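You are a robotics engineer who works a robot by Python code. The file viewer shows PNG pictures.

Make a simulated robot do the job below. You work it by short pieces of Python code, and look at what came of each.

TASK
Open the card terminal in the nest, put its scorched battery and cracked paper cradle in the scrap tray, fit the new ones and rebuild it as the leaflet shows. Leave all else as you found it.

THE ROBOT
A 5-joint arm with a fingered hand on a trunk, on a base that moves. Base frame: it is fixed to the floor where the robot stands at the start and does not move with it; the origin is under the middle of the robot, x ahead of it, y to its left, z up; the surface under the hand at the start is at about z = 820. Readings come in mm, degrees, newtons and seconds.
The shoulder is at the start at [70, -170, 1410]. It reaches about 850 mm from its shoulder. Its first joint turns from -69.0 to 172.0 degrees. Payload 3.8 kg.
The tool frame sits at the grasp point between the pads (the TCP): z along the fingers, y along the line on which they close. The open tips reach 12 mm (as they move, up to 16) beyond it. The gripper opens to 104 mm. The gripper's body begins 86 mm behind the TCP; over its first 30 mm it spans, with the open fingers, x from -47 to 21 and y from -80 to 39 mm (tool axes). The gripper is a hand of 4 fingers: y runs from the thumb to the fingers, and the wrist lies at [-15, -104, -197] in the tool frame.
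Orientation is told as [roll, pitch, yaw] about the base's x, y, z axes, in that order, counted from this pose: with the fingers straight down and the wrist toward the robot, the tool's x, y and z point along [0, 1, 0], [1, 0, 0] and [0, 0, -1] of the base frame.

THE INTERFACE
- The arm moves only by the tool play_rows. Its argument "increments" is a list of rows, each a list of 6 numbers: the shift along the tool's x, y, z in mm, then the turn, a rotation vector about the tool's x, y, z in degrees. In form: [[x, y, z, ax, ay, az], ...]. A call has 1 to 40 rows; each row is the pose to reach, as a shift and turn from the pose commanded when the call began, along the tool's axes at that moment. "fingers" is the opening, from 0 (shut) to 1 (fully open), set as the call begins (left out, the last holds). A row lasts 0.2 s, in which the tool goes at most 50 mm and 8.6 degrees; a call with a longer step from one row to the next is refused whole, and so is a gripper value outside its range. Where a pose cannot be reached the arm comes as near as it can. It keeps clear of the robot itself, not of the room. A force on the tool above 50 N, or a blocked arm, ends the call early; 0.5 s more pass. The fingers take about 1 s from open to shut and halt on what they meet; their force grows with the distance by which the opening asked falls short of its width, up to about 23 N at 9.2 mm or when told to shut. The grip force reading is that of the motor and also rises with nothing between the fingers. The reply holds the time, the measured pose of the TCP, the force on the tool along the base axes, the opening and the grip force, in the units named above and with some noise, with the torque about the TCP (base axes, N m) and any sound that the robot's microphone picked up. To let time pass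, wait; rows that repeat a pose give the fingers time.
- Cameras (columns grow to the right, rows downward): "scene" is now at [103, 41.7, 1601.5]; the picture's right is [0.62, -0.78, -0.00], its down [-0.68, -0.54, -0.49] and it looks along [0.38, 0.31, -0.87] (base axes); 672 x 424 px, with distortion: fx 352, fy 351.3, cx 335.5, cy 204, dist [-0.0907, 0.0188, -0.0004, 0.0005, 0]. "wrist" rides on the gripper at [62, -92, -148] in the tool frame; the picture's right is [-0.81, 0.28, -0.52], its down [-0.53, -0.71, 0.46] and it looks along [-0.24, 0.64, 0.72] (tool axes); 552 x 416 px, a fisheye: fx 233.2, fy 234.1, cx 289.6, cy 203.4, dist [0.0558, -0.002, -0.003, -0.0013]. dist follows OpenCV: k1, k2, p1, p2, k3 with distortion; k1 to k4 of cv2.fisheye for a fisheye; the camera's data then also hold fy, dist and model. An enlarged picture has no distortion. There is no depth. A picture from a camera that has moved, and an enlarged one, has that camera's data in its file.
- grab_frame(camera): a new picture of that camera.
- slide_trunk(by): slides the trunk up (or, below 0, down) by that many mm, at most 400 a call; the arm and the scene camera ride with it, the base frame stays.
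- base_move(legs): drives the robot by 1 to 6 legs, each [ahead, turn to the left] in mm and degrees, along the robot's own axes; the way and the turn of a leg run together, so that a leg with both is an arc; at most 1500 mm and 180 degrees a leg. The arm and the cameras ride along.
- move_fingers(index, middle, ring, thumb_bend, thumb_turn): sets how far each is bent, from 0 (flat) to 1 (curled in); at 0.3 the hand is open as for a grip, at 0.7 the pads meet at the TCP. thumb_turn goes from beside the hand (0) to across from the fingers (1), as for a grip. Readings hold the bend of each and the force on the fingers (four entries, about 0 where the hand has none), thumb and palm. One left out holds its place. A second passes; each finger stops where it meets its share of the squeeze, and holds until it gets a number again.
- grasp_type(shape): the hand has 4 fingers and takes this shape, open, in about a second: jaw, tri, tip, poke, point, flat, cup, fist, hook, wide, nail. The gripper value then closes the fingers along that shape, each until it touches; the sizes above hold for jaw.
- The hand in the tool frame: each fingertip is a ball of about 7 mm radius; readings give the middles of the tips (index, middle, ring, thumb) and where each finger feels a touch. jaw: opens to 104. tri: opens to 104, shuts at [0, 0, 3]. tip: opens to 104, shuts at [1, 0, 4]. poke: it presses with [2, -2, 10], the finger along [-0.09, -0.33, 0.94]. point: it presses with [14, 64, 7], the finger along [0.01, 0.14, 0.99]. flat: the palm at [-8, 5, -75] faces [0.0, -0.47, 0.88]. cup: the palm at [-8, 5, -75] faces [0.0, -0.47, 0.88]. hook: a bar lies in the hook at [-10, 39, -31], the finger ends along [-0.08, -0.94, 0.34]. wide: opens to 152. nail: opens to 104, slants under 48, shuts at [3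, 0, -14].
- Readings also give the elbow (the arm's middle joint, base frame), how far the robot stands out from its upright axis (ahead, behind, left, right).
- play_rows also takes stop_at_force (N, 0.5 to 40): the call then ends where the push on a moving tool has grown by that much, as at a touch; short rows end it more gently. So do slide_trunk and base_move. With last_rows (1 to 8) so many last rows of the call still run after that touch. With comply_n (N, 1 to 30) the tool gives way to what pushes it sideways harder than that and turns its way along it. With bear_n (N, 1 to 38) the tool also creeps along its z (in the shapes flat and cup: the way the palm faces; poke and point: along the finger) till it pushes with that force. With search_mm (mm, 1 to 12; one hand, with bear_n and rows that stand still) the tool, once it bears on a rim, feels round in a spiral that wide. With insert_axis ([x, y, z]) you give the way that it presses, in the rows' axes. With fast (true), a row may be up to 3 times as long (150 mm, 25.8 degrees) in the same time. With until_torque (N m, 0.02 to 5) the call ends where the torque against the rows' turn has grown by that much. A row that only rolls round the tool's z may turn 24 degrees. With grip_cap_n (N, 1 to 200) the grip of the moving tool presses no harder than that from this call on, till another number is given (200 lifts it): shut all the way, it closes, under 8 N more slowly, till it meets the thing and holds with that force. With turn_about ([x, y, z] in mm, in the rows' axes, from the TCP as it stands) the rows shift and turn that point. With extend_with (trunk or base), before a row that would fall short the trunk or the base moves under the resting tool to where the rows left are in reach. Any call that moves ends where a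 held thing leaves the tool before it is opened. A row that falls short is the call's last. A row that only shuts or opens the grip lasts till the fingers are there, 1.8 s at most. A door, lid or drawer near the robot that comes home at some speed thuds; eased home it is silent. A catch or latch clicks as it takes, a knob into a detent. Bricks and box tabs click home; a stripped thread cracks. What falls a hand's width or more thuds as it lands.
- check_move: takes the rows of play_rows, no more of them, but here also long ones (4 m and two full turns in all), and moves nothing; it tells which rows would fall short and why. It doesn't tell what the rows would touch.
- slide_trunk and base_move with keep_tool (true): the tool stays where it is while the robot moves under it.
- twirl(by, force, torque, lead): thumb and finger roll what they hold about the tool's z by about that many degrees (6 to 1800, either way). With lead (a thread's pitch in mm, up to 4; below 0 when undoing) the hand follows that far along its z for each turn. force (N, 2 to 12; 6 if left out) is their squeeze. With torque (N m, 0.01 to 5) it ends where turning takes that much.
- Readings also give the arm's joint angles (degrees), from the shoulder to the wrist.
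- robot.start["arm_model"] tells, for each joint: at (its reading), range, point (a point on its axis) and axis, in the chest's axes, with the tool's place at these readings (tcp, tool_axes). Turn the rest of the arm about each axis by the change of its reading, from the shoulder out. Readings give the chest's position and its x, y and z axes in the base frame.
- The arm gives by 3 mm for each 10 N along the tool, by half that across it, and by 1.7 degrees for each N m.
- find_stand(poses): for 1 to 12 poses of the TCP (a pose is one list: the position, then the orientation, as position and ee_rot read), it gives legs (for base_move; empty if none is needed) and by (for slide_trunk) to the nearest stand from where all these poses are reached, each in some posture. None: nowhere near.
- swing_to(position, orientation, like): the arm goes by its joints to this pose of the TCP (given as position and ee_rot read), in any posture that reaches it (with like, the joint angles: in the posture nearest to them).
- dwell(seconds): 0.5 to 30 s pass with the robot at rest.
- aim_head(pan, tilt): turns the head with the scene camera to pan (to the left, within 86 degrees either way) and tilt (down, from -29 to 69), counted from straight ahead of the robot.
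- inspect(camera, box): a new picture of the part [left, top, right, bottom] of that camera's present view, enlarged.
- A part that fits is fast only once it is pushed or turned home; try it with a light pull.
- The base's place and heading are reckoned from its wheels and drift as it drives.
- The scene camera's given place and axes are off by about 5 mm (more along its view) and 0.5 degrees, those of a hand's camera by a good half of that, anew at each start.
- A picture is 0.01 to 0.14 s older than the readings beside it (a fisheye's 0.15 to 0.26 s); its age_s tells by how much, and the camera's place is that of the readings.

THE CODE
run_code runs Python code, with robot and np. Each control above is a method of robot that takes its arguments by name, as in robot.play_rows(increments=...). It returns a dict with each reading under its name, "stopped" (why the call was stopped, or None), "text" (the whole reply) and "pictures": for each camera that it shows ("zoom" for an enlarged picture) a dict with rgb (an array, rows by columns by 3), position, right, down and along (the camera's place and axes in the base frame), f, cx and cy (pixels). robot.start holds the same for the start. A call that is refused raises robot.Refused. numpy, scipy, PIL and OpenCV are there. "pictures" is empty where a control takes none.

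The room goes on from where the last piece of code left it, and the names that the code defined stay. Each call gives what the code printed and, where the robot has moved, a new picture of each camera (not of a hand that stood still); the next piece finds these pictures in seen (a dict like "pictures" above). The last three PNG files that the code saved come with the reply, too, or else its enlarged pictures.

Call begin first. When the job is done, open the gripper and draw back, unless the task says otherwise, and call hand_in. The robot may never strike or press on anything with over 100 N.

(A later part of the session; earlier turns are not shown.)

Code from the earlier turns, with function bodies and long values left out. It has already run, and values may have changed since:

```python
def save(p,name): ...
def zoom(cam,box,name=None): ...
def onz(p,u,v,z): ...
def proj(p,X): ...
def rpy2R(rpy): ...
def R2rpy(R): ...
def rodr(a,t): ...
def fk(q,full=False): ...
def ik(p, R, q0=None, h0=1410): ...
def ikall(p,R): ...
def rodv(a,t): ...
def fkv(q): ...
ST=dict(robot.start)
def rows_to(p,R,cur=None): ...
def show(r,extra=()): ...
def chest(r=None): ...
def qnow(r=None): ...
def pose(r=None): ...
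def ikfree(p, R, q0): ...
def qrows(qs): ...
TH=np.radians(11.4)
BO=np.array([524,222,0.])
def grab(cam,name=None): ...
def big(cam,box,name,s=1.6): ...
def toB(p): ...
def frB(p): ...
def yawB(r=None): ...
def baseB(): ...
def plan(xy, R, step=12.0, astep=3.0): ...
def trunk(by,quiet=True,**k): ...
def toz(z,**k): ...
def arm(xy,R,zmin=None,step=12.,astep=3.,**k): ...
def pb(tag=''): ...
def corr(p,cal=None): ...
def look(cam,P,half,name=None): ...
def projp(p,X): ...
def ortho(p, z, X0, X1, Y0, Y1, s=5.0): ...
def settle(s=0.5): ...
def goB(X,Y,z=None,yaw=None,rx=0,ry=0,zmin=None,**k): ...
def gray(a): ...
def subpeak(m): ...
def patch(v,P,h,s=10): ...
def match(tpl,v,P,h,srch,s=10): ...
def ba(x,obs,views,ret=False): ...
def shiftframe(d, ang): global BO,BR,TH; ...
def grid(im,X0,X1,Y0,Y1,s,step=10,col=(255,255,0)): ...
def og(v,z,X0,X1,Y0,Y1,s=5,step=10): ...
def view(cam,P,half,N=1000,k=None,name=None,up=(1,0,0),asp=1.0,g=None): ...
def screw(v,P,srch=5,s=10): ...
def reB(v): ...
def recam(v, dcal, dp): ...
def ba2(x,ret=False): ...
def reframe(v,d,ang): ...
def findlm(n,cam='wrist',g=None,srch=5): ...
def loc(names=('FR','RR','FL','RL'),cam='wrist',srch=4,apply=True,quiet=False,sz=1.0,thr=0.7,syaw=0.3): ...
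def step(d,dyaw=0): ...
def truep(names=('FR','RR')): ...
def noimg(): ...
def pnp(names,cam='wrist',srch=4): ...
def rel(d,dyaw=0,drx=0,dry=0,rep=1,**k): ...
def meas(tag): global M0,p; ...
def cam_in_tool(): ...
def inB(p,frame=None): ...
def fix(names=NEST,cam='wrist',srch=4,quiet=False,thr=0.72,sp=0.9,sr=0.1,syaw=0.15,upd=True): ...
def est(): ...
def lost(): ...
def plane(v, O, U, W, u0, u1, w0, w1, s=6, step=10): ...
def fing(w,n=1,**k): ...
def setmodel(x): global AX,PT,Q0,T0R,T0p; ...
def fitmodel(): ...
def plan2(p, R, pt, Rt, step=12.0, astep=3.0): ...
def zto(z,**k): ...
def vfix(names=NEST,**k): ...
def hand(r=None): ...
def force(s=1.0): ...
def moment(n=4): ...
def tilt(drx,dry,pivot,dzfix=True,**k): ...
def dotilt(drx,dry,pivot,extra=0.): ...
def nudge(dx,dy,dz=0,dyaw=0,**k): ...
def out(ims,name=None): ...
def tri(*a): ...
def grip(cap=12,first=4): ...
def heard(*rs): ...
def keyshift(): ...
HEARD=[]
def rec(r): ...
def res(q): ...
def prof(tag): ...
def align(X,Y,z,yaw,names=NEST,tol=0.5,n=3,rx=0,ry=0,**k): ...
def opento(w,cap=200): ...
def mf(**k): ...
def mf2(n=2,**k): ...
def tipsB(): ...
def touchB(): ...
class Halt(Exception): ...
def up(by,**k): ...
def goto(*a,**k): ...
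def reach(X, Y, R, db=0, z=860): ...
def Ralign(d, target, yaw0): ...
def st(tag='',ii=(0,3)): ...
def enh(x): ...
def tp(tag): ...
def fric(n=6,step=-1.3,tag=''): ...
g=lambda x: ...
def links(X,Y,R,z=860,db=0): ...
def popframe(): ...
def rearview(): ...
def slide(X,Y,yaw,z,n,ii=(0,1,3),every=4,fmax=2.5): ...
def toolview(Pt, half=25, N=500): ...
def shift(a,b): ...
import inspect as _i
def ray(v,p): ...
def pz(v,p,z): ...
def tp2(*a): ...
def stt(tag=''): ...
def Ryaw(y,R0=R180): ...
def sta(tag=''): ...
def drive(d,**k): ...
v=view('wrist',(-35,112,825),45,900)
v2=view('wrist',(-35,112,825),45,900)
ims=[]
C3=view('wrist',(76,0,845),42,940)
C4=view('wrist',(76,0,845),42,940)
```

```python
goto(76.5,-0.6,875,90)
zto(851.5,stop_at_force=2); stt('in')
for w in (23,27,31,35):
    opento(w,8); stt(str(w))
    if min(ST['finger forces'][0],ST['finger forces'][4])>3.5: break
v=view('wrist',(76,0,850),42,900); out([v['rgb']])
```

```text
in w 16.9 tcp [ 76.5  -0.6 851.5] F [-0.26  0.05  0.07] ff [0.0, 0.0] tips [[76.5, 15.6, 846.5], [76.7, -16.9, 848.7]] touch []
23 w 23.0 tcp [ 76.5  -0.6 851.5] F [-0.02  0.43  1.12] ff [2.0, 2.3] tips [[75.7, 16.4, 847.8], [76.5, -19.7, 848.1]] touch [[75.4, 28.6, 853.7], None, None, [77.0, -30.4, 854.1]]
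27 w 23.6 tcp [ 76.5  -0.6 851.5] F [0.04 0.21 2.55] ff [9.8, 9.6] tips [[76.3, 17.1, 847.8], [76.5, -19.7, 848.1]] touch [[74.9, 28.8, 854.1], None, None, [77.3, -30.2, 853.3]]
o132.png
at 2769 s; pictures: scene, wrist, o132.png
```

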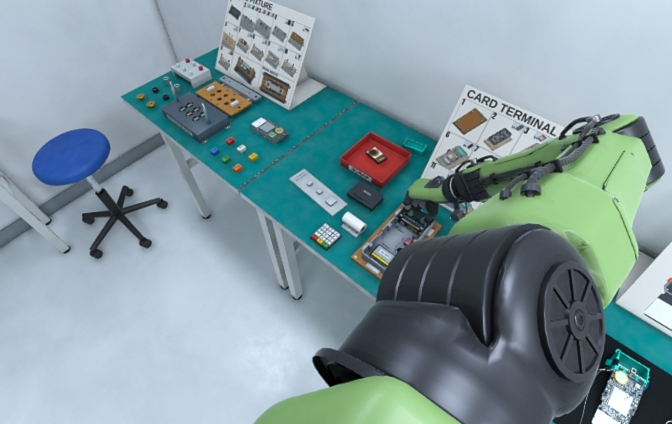

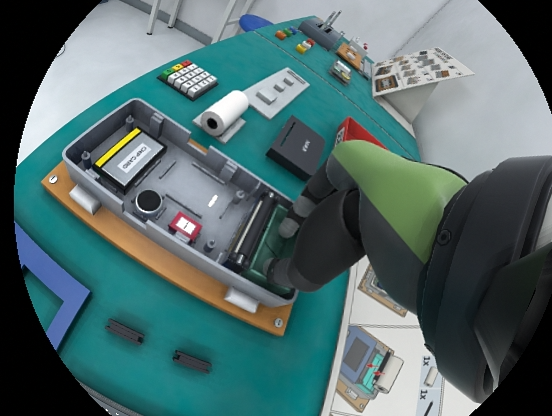

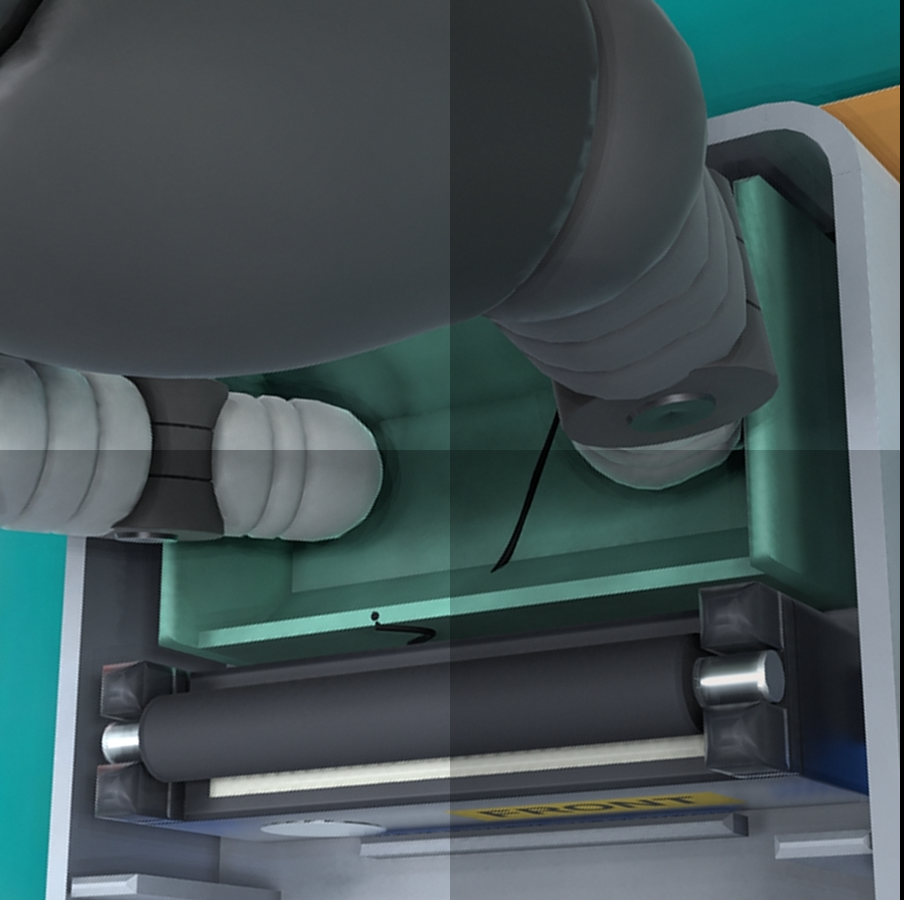

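```python
ims=[]
for i in range(4):
    up(0.8); settle(0.5); stt(str(i))
ims.append(view('wrist',(76,0,850),42,900)['rgb']); out(ims); print(HEARD[-2:])
```

```text
0 w 27.5 tcp [ 76.5  -0.6 852.3] F [-0.4  -0.1   2.22] ff [0.0, 0.1] tips [[76.3, 17.8, 848.7], [76.9, -19.2, 850.0]] touch []
1 w 26.0 tcp [ 76.5  -0.6 853.1] F [0.26 0.07 1.39] ff [4.9, 5.0] tips [[76.5, 18.5, 849.3], [76.3, -20.8, 850.4]] touch [[76.0, 28.4, 854.0], None, None, [77.0, -29.9, 854.1]]
2 w 22.8 tcp [ 76.5  -0.6 853.9] F [-0.08 -0.05  3.71] ff [7.6, 8.0] tips [[76.5, 20.1, 850.2], [76.2, -20.9, 851.6]] touch [[75.1, 28.7, 853.8], None, None, [76.7, -30.5, 853.9]]
3 w 25.8 tcp [ 76.5  -0.6 854.7] F [-0.47 -0.11  2.6 ] ff [8.0, 8.5] tips [[77.0, 19.2, 850.6], [76.8, -21.6, 851.3]] touch [[77.0, 27.8, 854.5], None, None, [76.7, -31.1, 853.9]]
o133.png
[(2216.2, 'heard: snap'), (2601.0, 'heard: pop')]
at 2777 s; pictures: scene, wrist, o133.png
```

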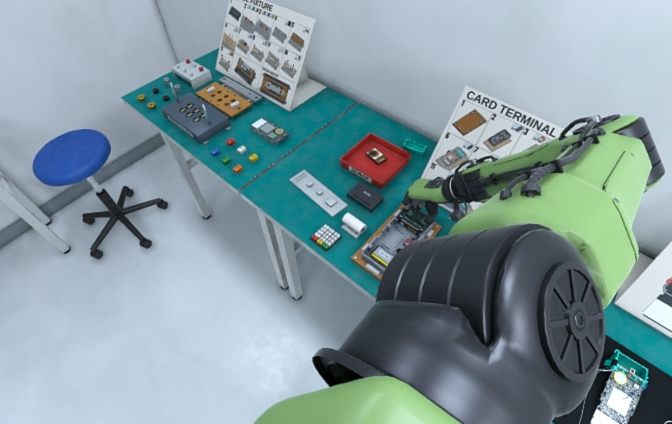

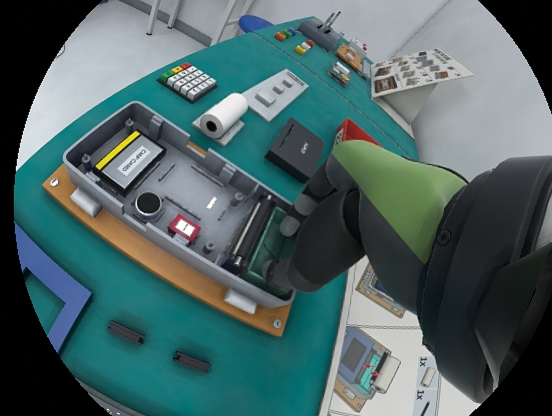

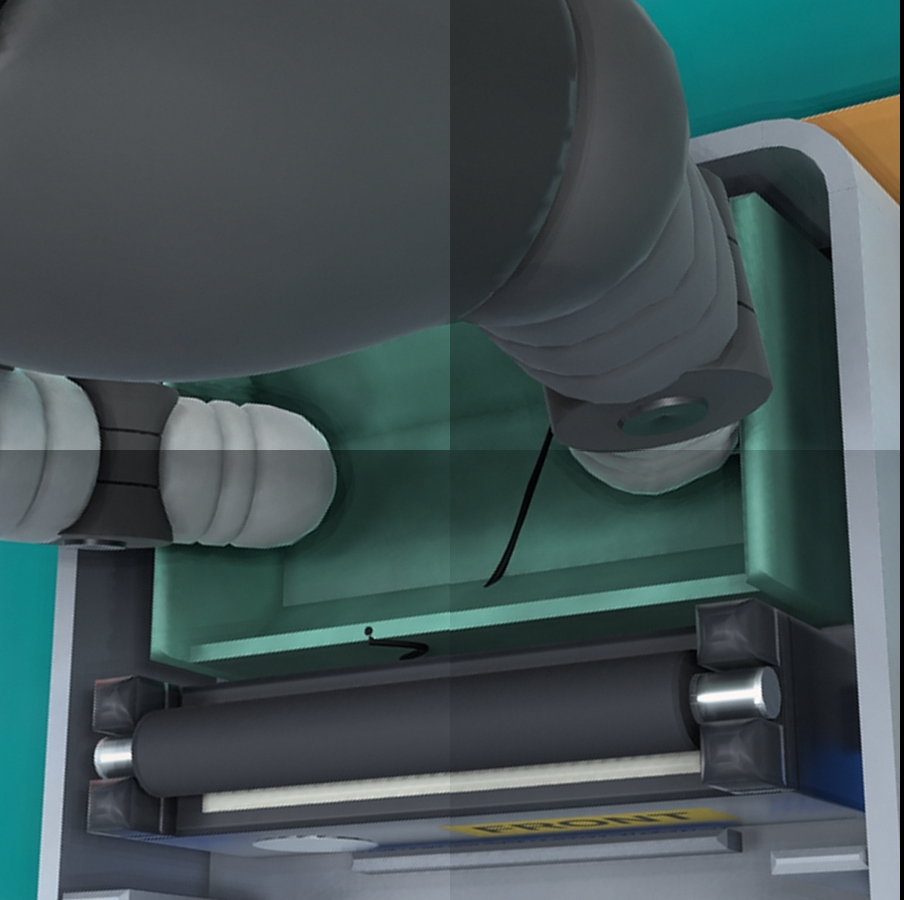

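```python
opento(15); zto(878); opento(56)
ft=ST['fingertips'][0]; print(ft)
Yt=-20.0-ft[1]-0.9
goto(76.5+ft[0],Yt,878,90); align(76.5+ft[0],Yt,872,90)
zto(846.3+ft[2],stop_at_force=2); stt('in')
n0=len(HEARD)
for i in range(12):
    z0=est()[0][2]; nudge(0,-1.2); up(min(0,z0-est()[0][2])); F=force(0.5); stt('y%d'%i)
    if len(HEARD)>n0 or F[1]>6.5: break
v=view('wrist',(76,-10,850),42,900); out([v['rgb']])
```

```text
[1.2, 28.3, 4.4]
aligned [ 77.48 -49.39 872.04] [ 0.16  0.12 90.17] tries 2
t 2793.8 pos [611.3, 154.4, 855.6] rot [0.4, -0.3, 98.9] F [0.0, -0.5, 2.8] w 57.0 h 1392.0 q [-52.3, 66.3, 69.6, 19.0, 68.5] stop the force on the tool changed by as much as was asked; the commanded pose is now the measured one
in w 57.0 tcp [ 77.5 -49.4 856. ] F [-0.06 -0.36  2.9 ] ff [3.0, 0.0] tips [[77.8, -15.0, 851.9], [77.3, -84.7, 853.6]] touch [[74.6, -11.5, 843.8], None, None, None]
y0 w 57.2 tcp [ 77.5 -50.6 856. ] F [0.26 0.41 1.37] ff [2.4, 0.1] tips [[76.7, -14.4, 851.1], [77.3, -85.9, 853.6]] touch [[73.9, -13.2, 844.0], None, None, None]
y1 w 56.1 tcp [ 77.5 -51.8 856. ] F [-0.69 -0.16  4.22] ff [5.6, 0.1] tips [[77.7, -15.6, 851.6], [77.3, -87.1, 853.6]] touch [[74.3, -14.2, 843.8], None, None, None]
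y2 w 55.8 tcp [ 77.5 -53.  856. ] F [-0.02 -0.17  3.53] ff [4.1, 0.0] tips [[78.0, -18.3, 852.1], [77.3, -88.3, 853.6]] touch [[74.3, -15.6, 843.7], None, None, None]
y3 w 56.1 tcp [ 77.5 -54.2 856. ] F [-0.39 -0.4   4.72] ff [4.3, 0.1] tips [[77.8, -19.3, 852.5], [77.3, -89.5, 853.6]] touch [[74.6, -16.4, 844.2], None, None, None]
y4 w 56.6 tcp [ 77.5 -55.4 856. ] F [-0.06  0.28  0.32] ff [0.8, 0.0] tips [[77.7, -21.0, 851.5], [77.3, -90.7, 853.6]] touch [[75.2, -20.7, 846.6], None, None, None]
y5 w 55.7 tcp [ 77.5 -56.6 856. ] F [ 0.55 -0.38  1.56] ff [1.7, 0.0] tips [[77.4, -21.0, 851.3], [77.3, -91.9, 853.6]] touch [[74.2, -19.0, 843.7], None, None, None]
y6 w 55.7 tcp [ 77.5 -57.8 856. ] F [-0.01  0.58  1.59] ff [1.9, 0.1] tips [[77.4, -23.2, 852.8], [77.3, -93.1, 853.6]] touch [[73.9, -19.7, 844.0], None, None, None]
y7 w 55.6 tcp [ 77.5 -59.  856. ] F [0.02 0.09 0.17] ff [0.1, 0.0] tips [[77.4, -24.4, 852.8], [77.3, -94.3, 853.6]] touch []
y8 w 55.6 tcp [ 77.5 -60.2 856. ] F [0.49 0.4  0.47] ff [0.3, 0.0] tips [[77.4, -25.6, 852.8], [77.3, -95.5, 853.6]] touch []
y9 w 55.6 tcp [ 77.5 -61.4 856. ] F [-0.01  0.36  0.77] ff [0.4, 0.1] tips [[77.4, -26.8, 852.8], [77.3, -96.7, 853.6]] touch [[77.6, -32.5, 852.2], None, None, None]
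y10 w 56.0 tcp [ 77.5 -62.6 856. ] F [0.06 0.48 0.3 ] ff [0.5, 0.0] tips [[77.5, -27.6, 851.9], [77.3, -97.9, 853.6]] touch [[76.4, -30.6, 849.1], None, None, None]
y11 w 55.7 tcp [ 77.5 -63.8 856. ] F [0.39 1.01 0.1 ] ff [1.1, 0.1] tips [[77.5, -28.8, 851.9], [77.3, -99.1, 853.6]] touch [[77.6, -33.3, 851.8], None, None, None]
o134.png
at 2821 s; pictures: scene, wrist, o134.png
```

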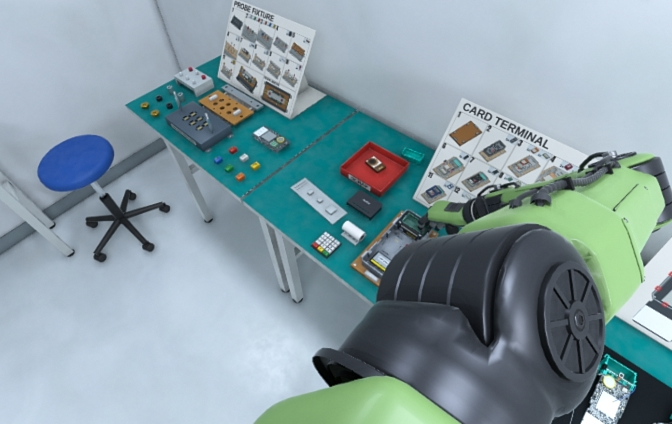

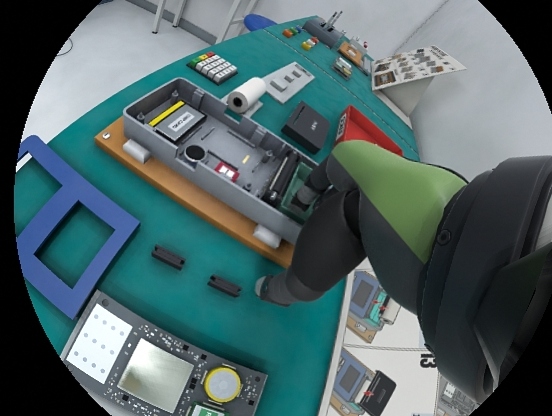

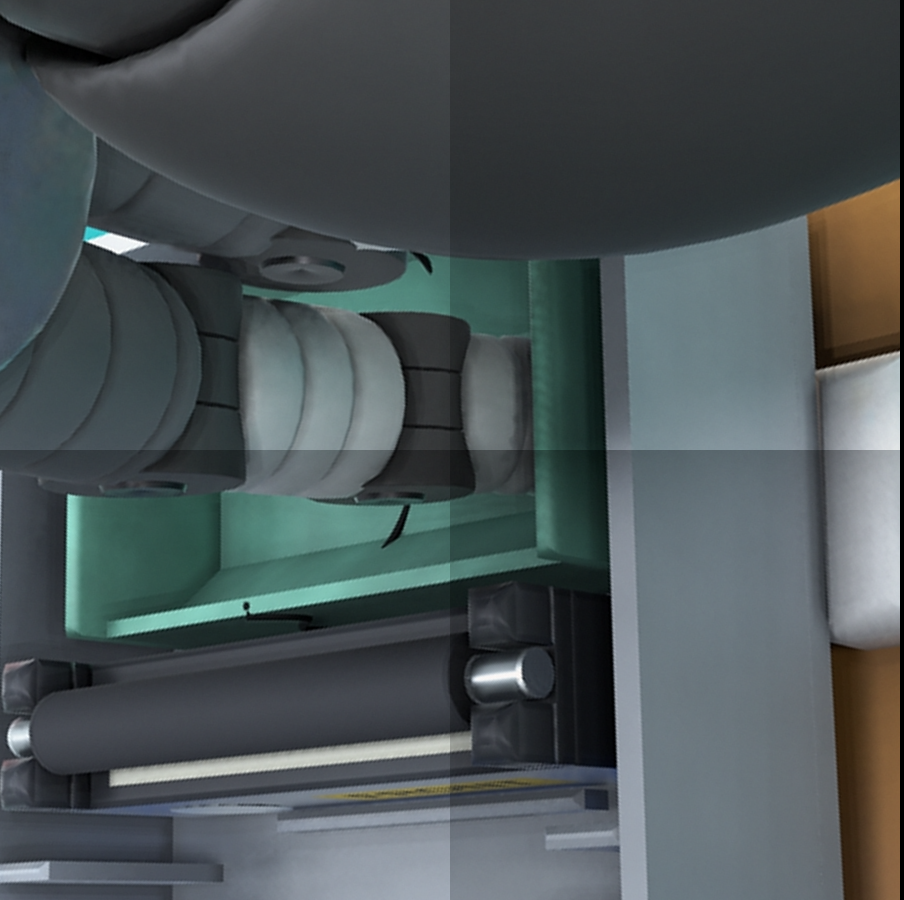

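```python
print(est()[0],toB(ST['position']),ST['ee_rot'],ST['joint angles'],ST['chest position'])
vfix(srch=10,sp=5,syaw=0.5,sr=0.3,upd=False); stt()
v=view('wrist',(76,-10,850),42,900); s=view('scene',(76,-10,850),60,900); out([v['rgb'],s['rgb']])
```

```text
[ 77.48 -63.79 855.99] [ 77.3  -60.34 856.98] [0.3, 0.2, 98.7] [-52.5, 64.9, 0.0, 68.8, 0.0, 19.7, 67.1] [76.4, -157.7, 1399.3]
fix ['FR'] err 0.00 d [ 0.69  0.16 -0.04 -0.   -0.01 -0.02] TCP [ 77.13 -61.71 856.52] rpy [ 0.21  0.12 90.2 ]
 w 56.3 tcp [ 77.1 -61.7 856.5] F [-0.11  1.02 -0.27] ff [1.6, 0.1] tips [[77.1, -26.7, 852.4], [76.9, -97.0, 854.1]] touch [[76.6, -31.5, 851.4], None, None, None]
o135.png
at 2822 s; pictures: scene, wrist, o135.png
```

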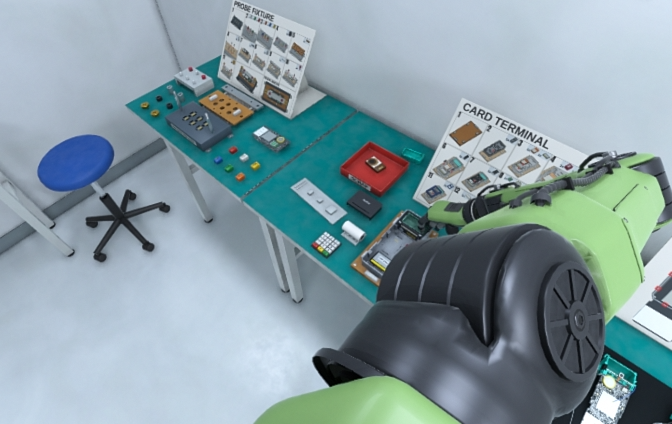

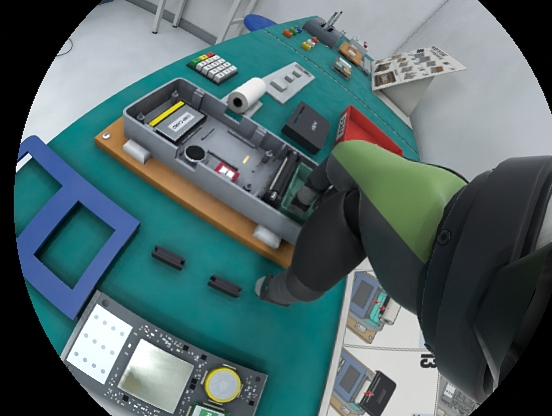

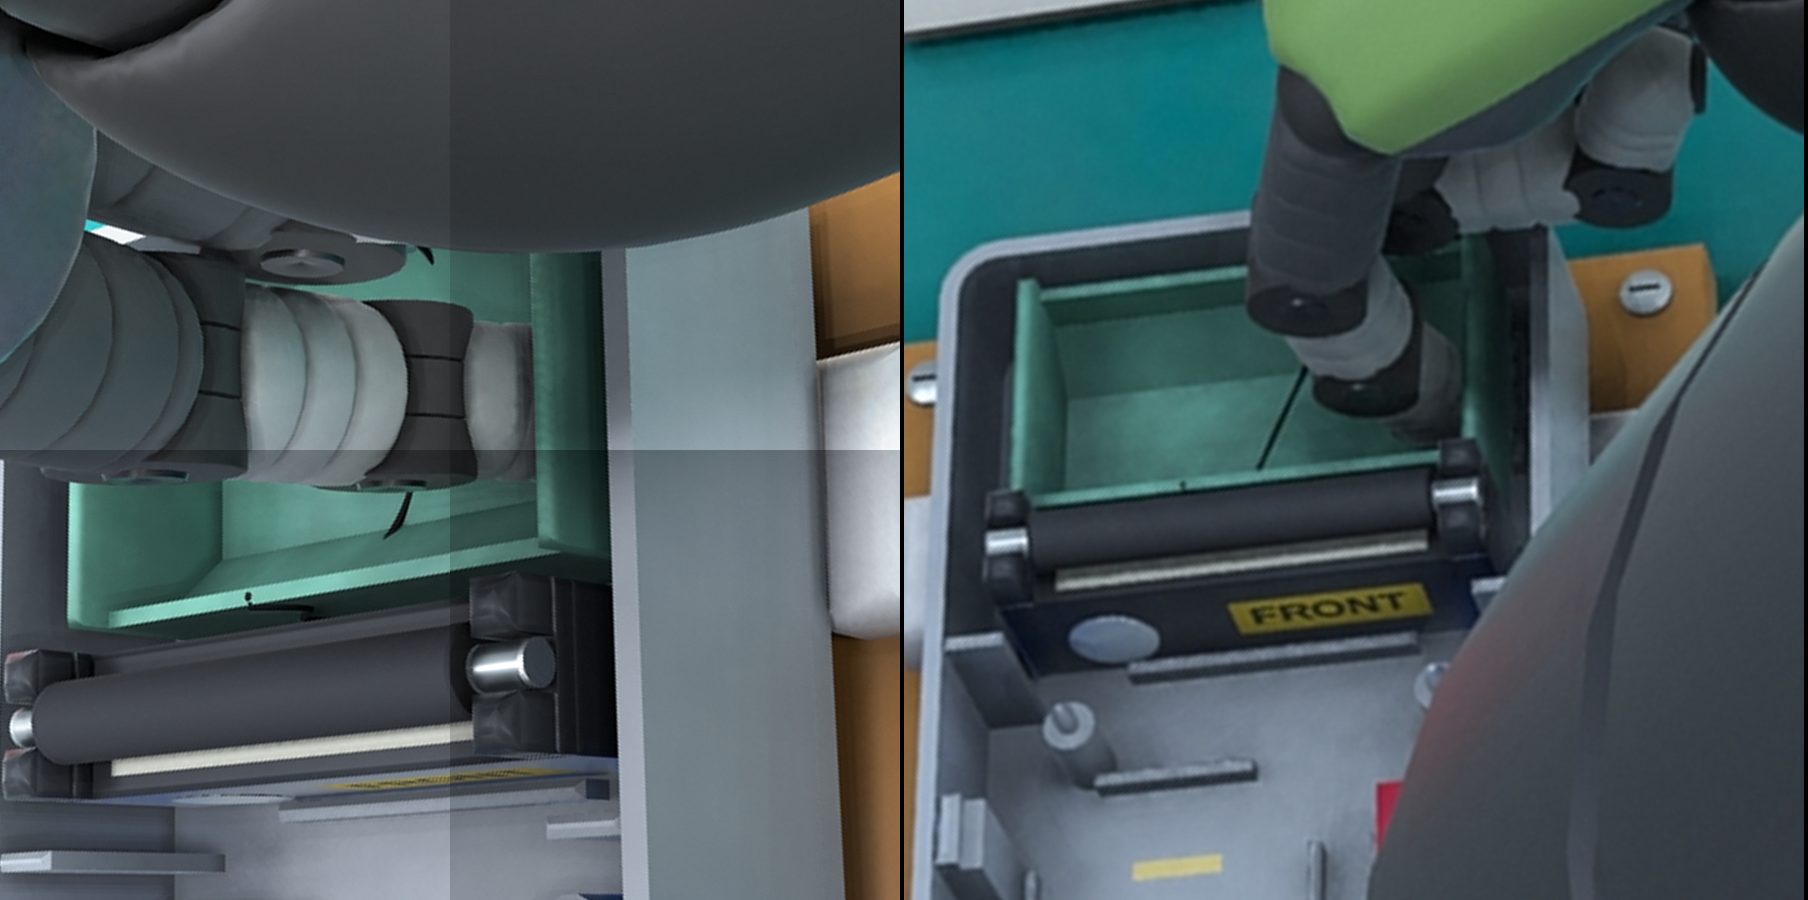

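```python
print(ST['position'],v['position'])
vs=view('wrist',(-103.3,-51.15,833.45),12,300)
obs=[(v,(248,597),(60.32,8.98,851.66)),(v,(553,540),(59.69,-30.93,854.4)),(vs,(150,150),(-103.3,-51.15,833.45))]
vp=view('wrist',(28.1,-25.0,850.7),12,300); vq=view('wrist',(28.1,25,850.7),12,300)
for a,p,P in obs:
    d=ray(a,p); o=np.array(a['position']); t=(np.array(P)-o)@d; print(P,'miss',(np.array(P)-o-t*d).round(2),'dir',d.round(2))
out([vs['rgb'],vp['rgb'],vq['rgb']])
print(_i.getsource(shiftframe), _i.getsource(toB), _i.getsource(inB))
```

```text
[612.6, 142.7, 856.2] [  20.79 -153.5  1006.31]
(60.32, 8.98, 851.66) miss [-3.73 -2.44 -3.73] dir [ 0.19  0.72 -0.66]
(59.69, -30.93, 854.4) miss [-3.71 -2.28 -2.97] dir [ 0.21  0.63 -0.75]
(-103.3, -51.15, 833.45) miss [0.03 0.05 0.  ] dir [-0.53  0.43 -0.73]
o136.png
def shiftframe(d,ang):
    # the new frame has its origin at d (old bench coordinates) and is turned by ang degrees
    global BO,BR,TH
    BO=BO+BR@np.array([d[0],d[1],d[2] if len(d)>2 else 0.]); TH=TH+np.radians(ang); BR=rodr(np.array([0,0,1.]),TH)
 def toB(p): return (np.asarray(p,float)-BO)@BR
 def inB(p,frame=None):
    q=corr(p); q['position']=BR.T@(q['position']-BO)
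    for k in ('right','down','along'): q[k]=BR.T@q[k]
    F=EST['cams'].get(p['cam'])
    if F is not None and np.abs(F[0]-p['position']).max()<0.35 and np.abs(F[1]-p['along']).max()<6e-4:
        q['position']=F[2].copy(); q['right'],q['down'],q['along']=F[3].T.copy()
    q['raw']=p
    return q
at 2822 s; pictures: o136.png
```

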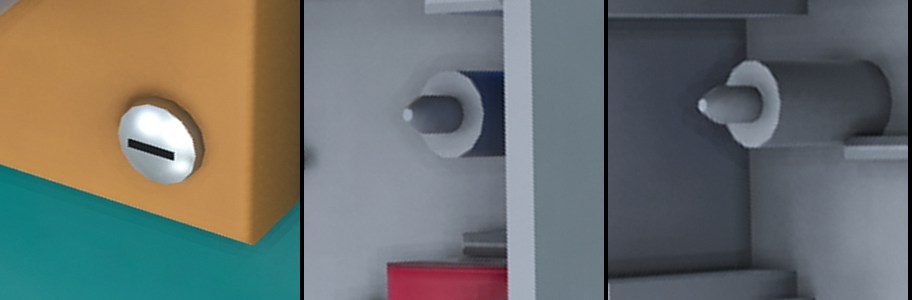

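```python
nudge(0,4); p0=np.array(ST['position']); up(30); opento(90)
print(ST['position'],est()[0])
goto(60,30,890,90); vfix(srch=8,sp=3); print(ST['position'],toB(ST['position']),BO,np.degrees(TH))
v=view('wrist',(20,0,850),90,940)
goto(130,100,895,90); vfix(srch=8,sp=3); print(ST['position'],toB(ST['position']))
v2=view('wrist',(76,0,845),42,940)
out([v['rgb'],v2['rgb']])
```

```text
[612.5, 145.2, 884.7] [ 77.13 -57.71 886.52]
fix ['FR', 'RR'] err 0.00 d [ 0.04  0.11  0.5   0.    0.   -0.03] TCP [ 61.12  31.07 890.61] rpy [ 0.23  0.08 90.24]
[582.4, 231.2, 889.9] [ 60.32  31.9  890.72] [527.44 190.75  -0.82] 8.477972226586704
fix ['FL', 'RL'] err 0.01 d [-0.14  1.5  -0.21  0.01 -0.01  0.06] TCP [130.3  101.24 895.96] rpy [-0.17 -0.23 89.76]
[642.4, 309.2, 895.3] [131.06 100.47 896.09]
o137.png
at 2834 s; pictures: scene, wrist, o137.png
```

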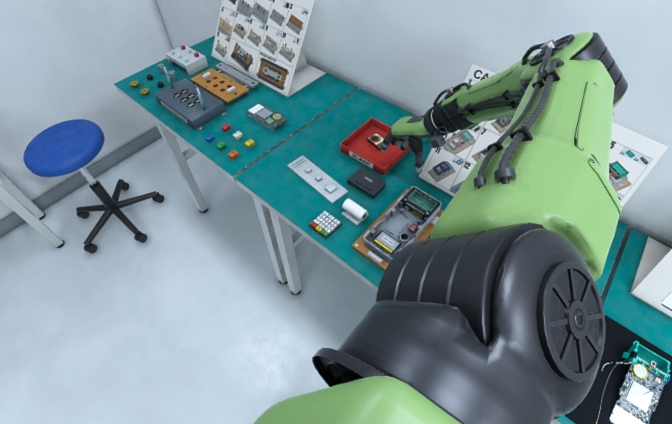

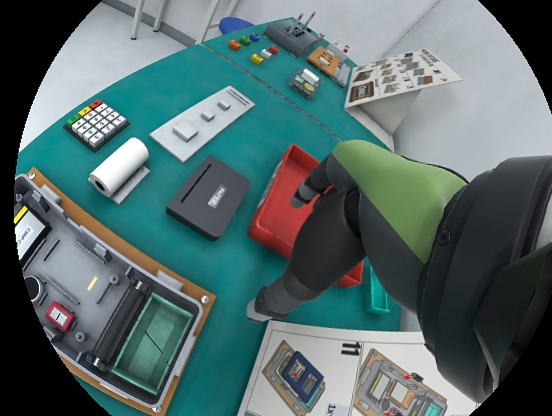

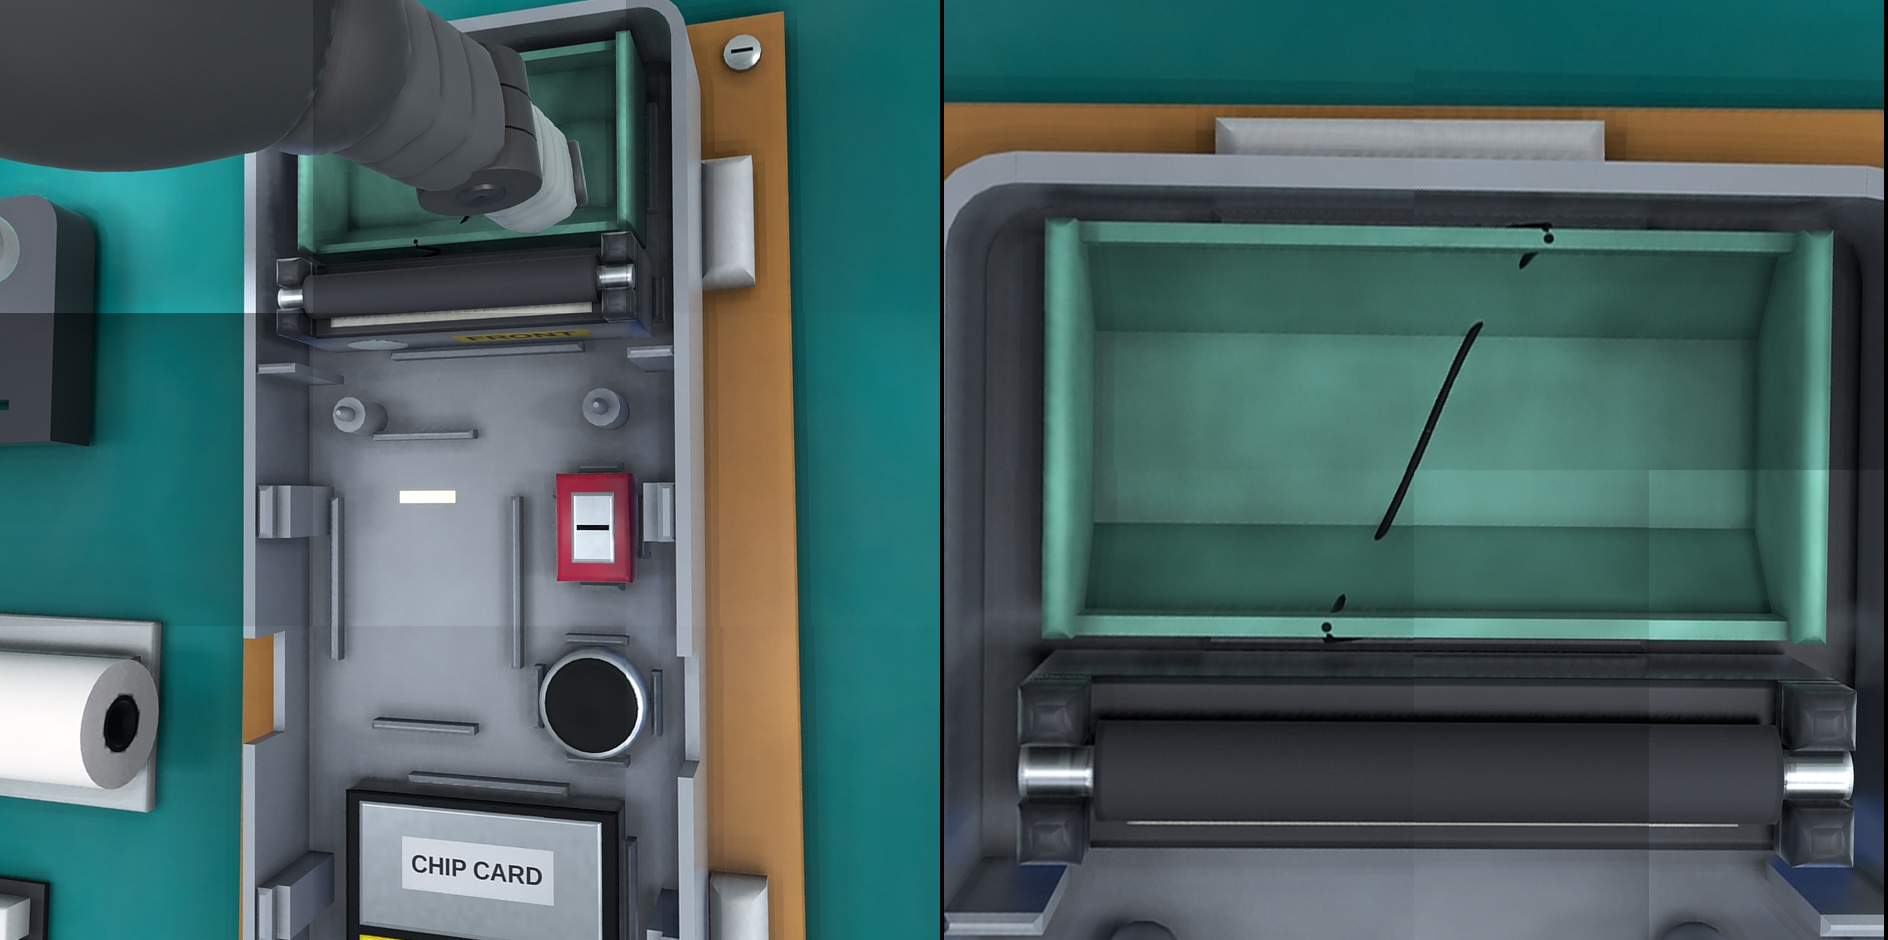

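```python
T1=view('wrist',(80,0,845),62,940)
goto(10,60,890,90); vfix()
T2=view('wrist',(-75,0,845),62,940); T3=view('wrist',(70,-20,845),50,940)
s=view('scene',(0,0,845),125,940)
out([T1['rgb'],T2['rgb']],'t1.png'); out([T3['rgb'],s['rgb']],'t2.png')
```

```text
fix ['FR', 'RR', 'FL'] err 0.02 d [-1.25  0.8  -1.01  0.02  0.05 -0.  ] TCP [ 10.69  59.7  890.3 ] rpy [-0.11  0.38 90.03]
t1.png
t2.png
at 2839 s; pictures: scene, wrist, t1.png, t2.png
```

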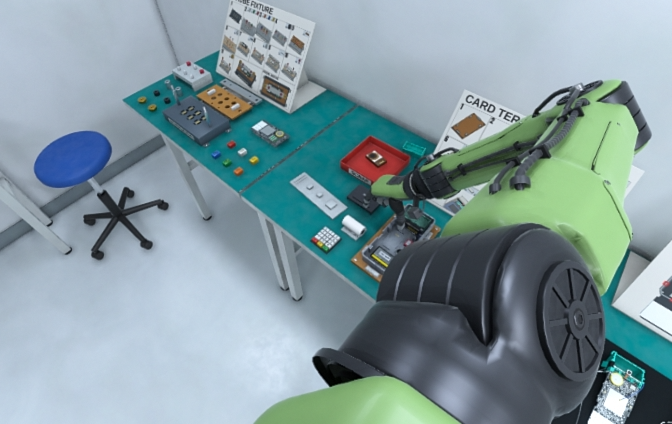

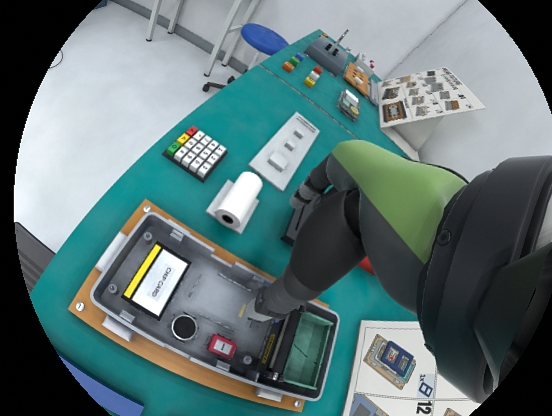

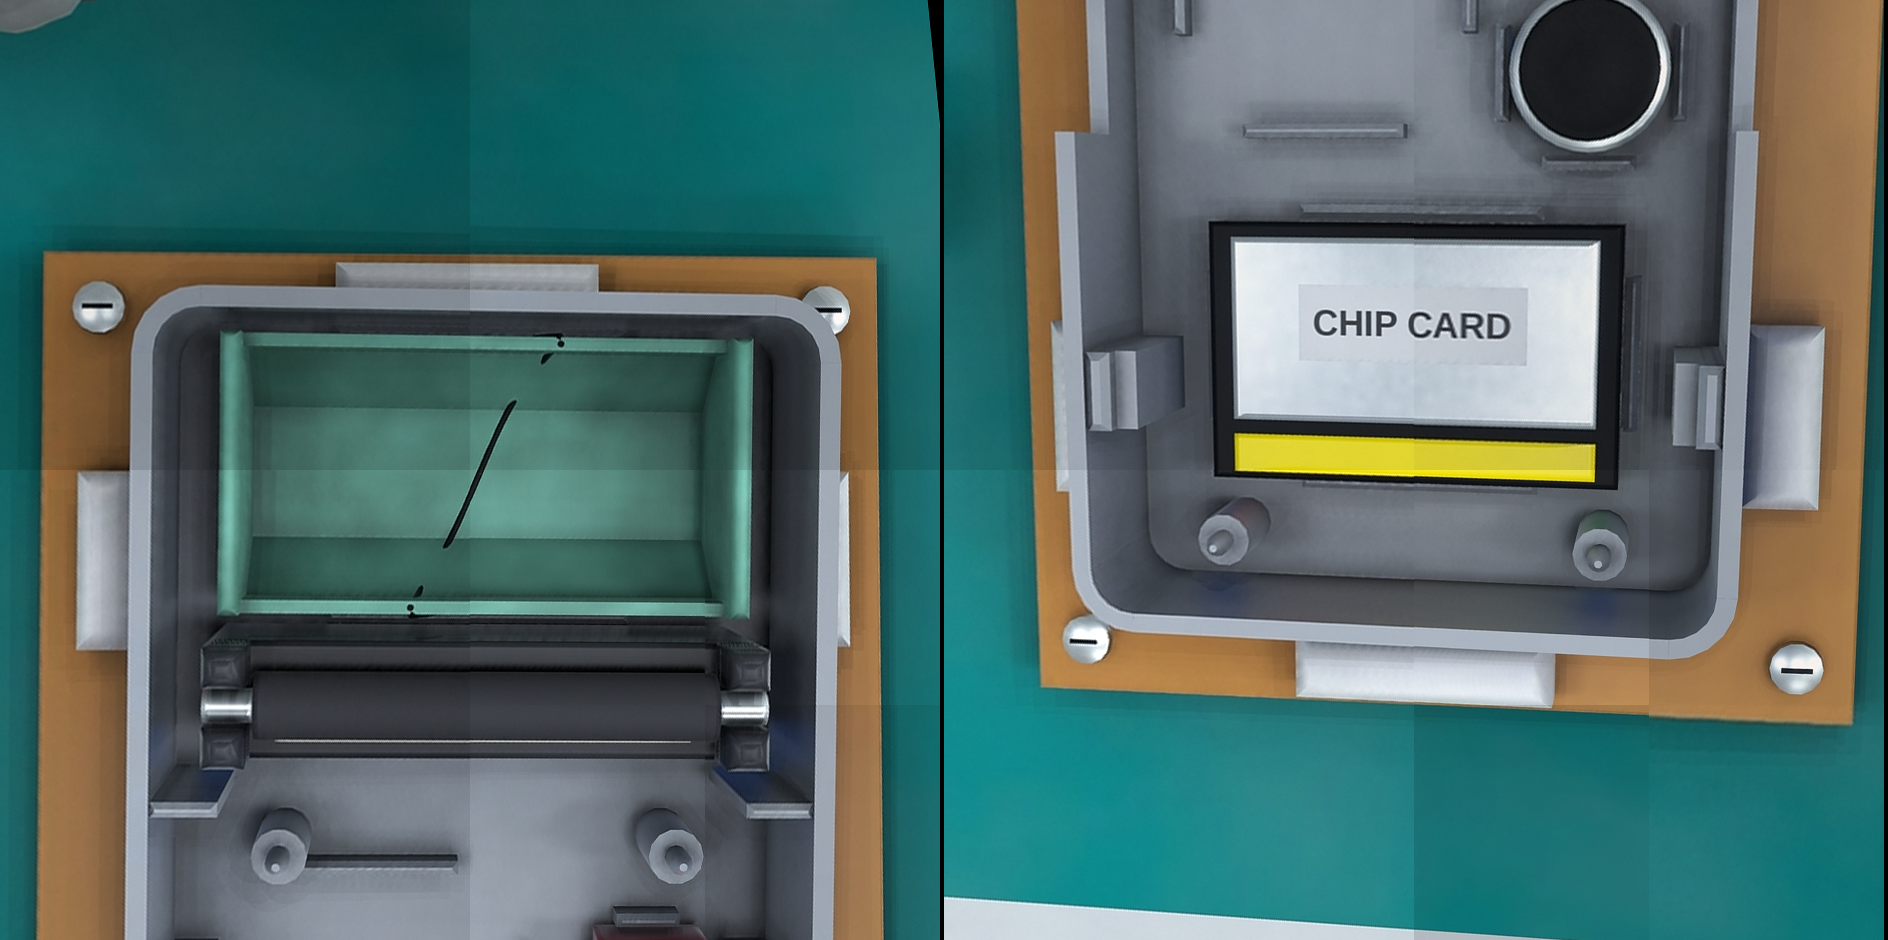

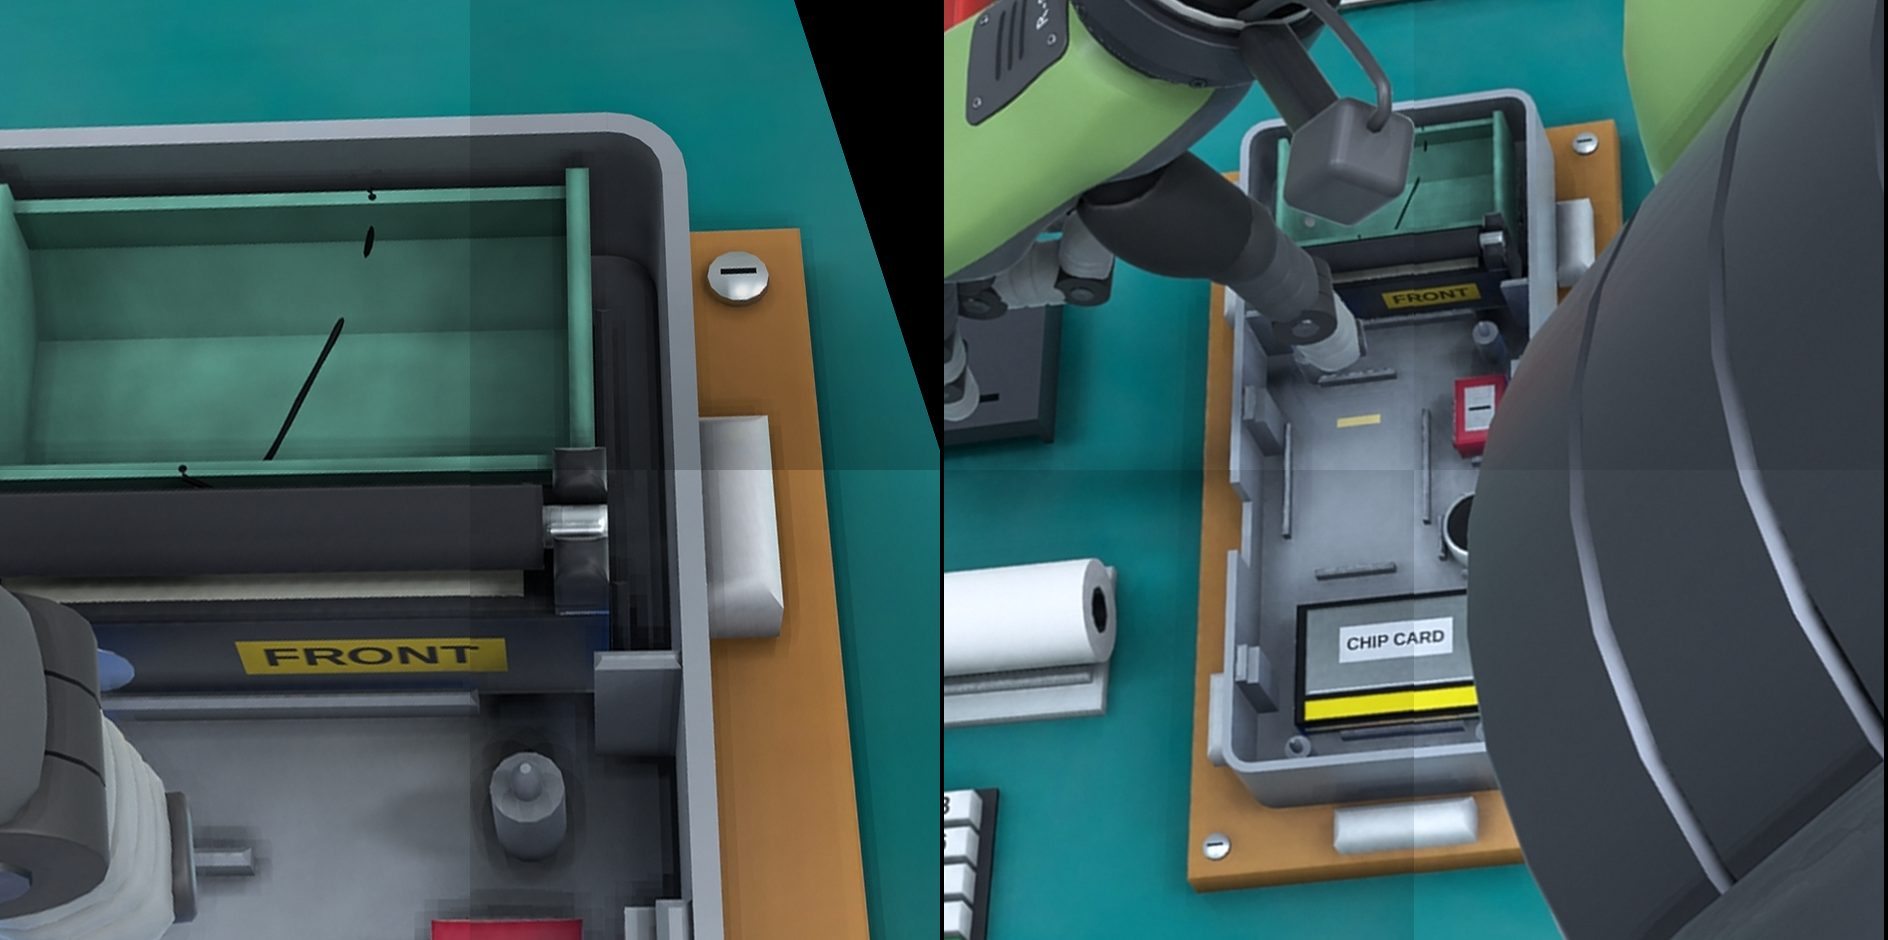

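```python
opento(70); ft=ST['fingertips'][0]; print(ft)
goto(114+ft[0],12-ft[1],890,90); vfix()
zto(853+ft[2],stop_at_force=2); stt('in')
for i in range(9):
    z0=est()[0][2]; nudge(-1.2,0); up(z0-est()[0][2]); F=force(0.5); stt('x%d'%i)
    if F[0]>2.5: break
nudge(5,0); zto(892); opento(90)
goto(130,100,895,90); vfix()
T1=view('wrist',(80,0,845),62,940); out([T1['rgb']]); print(HEARD[-2:])
```

```text
[-0.3, 42.2, 3.9]
fix ['FR', 'RR'] err 0.01 d [-0.9   0.84 -0.71  0.03  0.04 -0.11] TCP [113.17 -30.04 890.46] rpy [ 0.07  0.03 89.99]
in w 68.9 tcp [113.2 -30.  856.9] F [-0.14  0.27 -0.14] ff [0.0, 0.1] tips [[113.5, 12.2, 853.0], [113.1, -72.7, 854.0]] touch []
x0 w 68.9 tcp [112.  -30.  856.9] F [ 0.01 -0.3  -0.07] ff [0.0, 0.0] tips [[112.3, 12.2, 853.0], [111.9, -72.7, 854.0]] touch []
x1 w 68.9 tcp [110.8 -30.  856.9] F [-0.22 -0.07  0.1 ] ff [0.1, 0.1] tips [[111.1, 12.2, 853.0], [110.7, -72.7, 854.0]] touch []
x2 w 68.9 tcp [109.6 -30.  856.9] F [ 0.56 -0.05 -0.01] ff [0.4, 0.0] tips [[109.9, 12.2, 853.0], [109.5, -72.7, 854.0]] touch [[100.6, 16.9, 866.6], None, None, None]
x3 w 70.0 tcp [108.4 -30.  856.9] F [-0.14  0.24 -0.15] ff [0.0, 0.0] tips [[108.7, 12.2, 853.0], [108.3, -72.7, 854.0]] touch []
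x4 w 70.0 tcp [107.2 -30.  856.9] F [-0.1   0.05 -0.03] ff [0.1, 0.0] tips [[107.5, 12.2, 853.0], [107.1, -72.7, 854.0]] touch []
x5 w 68.9 tcp [106.  -30.  856.9] F [ 0.07 -0.09  0.11] ff [0.0, 0.1] tips [[106.3, 12.2, 853.0], [105.9, -72.7, 854.0]] touch []
x6 w 68.9 tcp [104.8 -30.  856.9] F [ 1.03 -0.3  -0.05] ff [0.8, 0.0] tips [[105.1, 12.2, 853.0], [104.7, -72.7, 854.0]] touch [[98.0, 14.2, 857.2], None, None, None]
x7 w 70.7 tcp [103.6 -30.  856.9] F [2.75 0.   0.77] ff [2.8, 0.0] tips [[104.8, 12.3, 852.7], [103.5, -72.7, 854.0]] touch [[96.8, 12.9, 858.1], None, None, None]
x8 w 69.8 tcp [102.4 -30.  856.9] F [ 3.82 -0.48  1.73] ff [4.2, 0.0] tips [[102.7, 11.7, 852.6], [102.3, -72.7, 854.0]] touch [[97.8, 12.8, 857.4], None, None, None]
  (estimate off) [ 1.27 -3.91  0.69]
fix ['RR', 'FL', 'RL'] err 0.04 d [-0.12  1.44 -1.13  0.03 -0.09  0.05] TCP [129.67  97.72 895.94] rpy [-0.35 -0.33 89.95]
o138.png
[(2216.2, 'heard: snap'), (2601.0, 'heard: pop')]
at 2879 s; pictures: scene, wrist, o138.png
```

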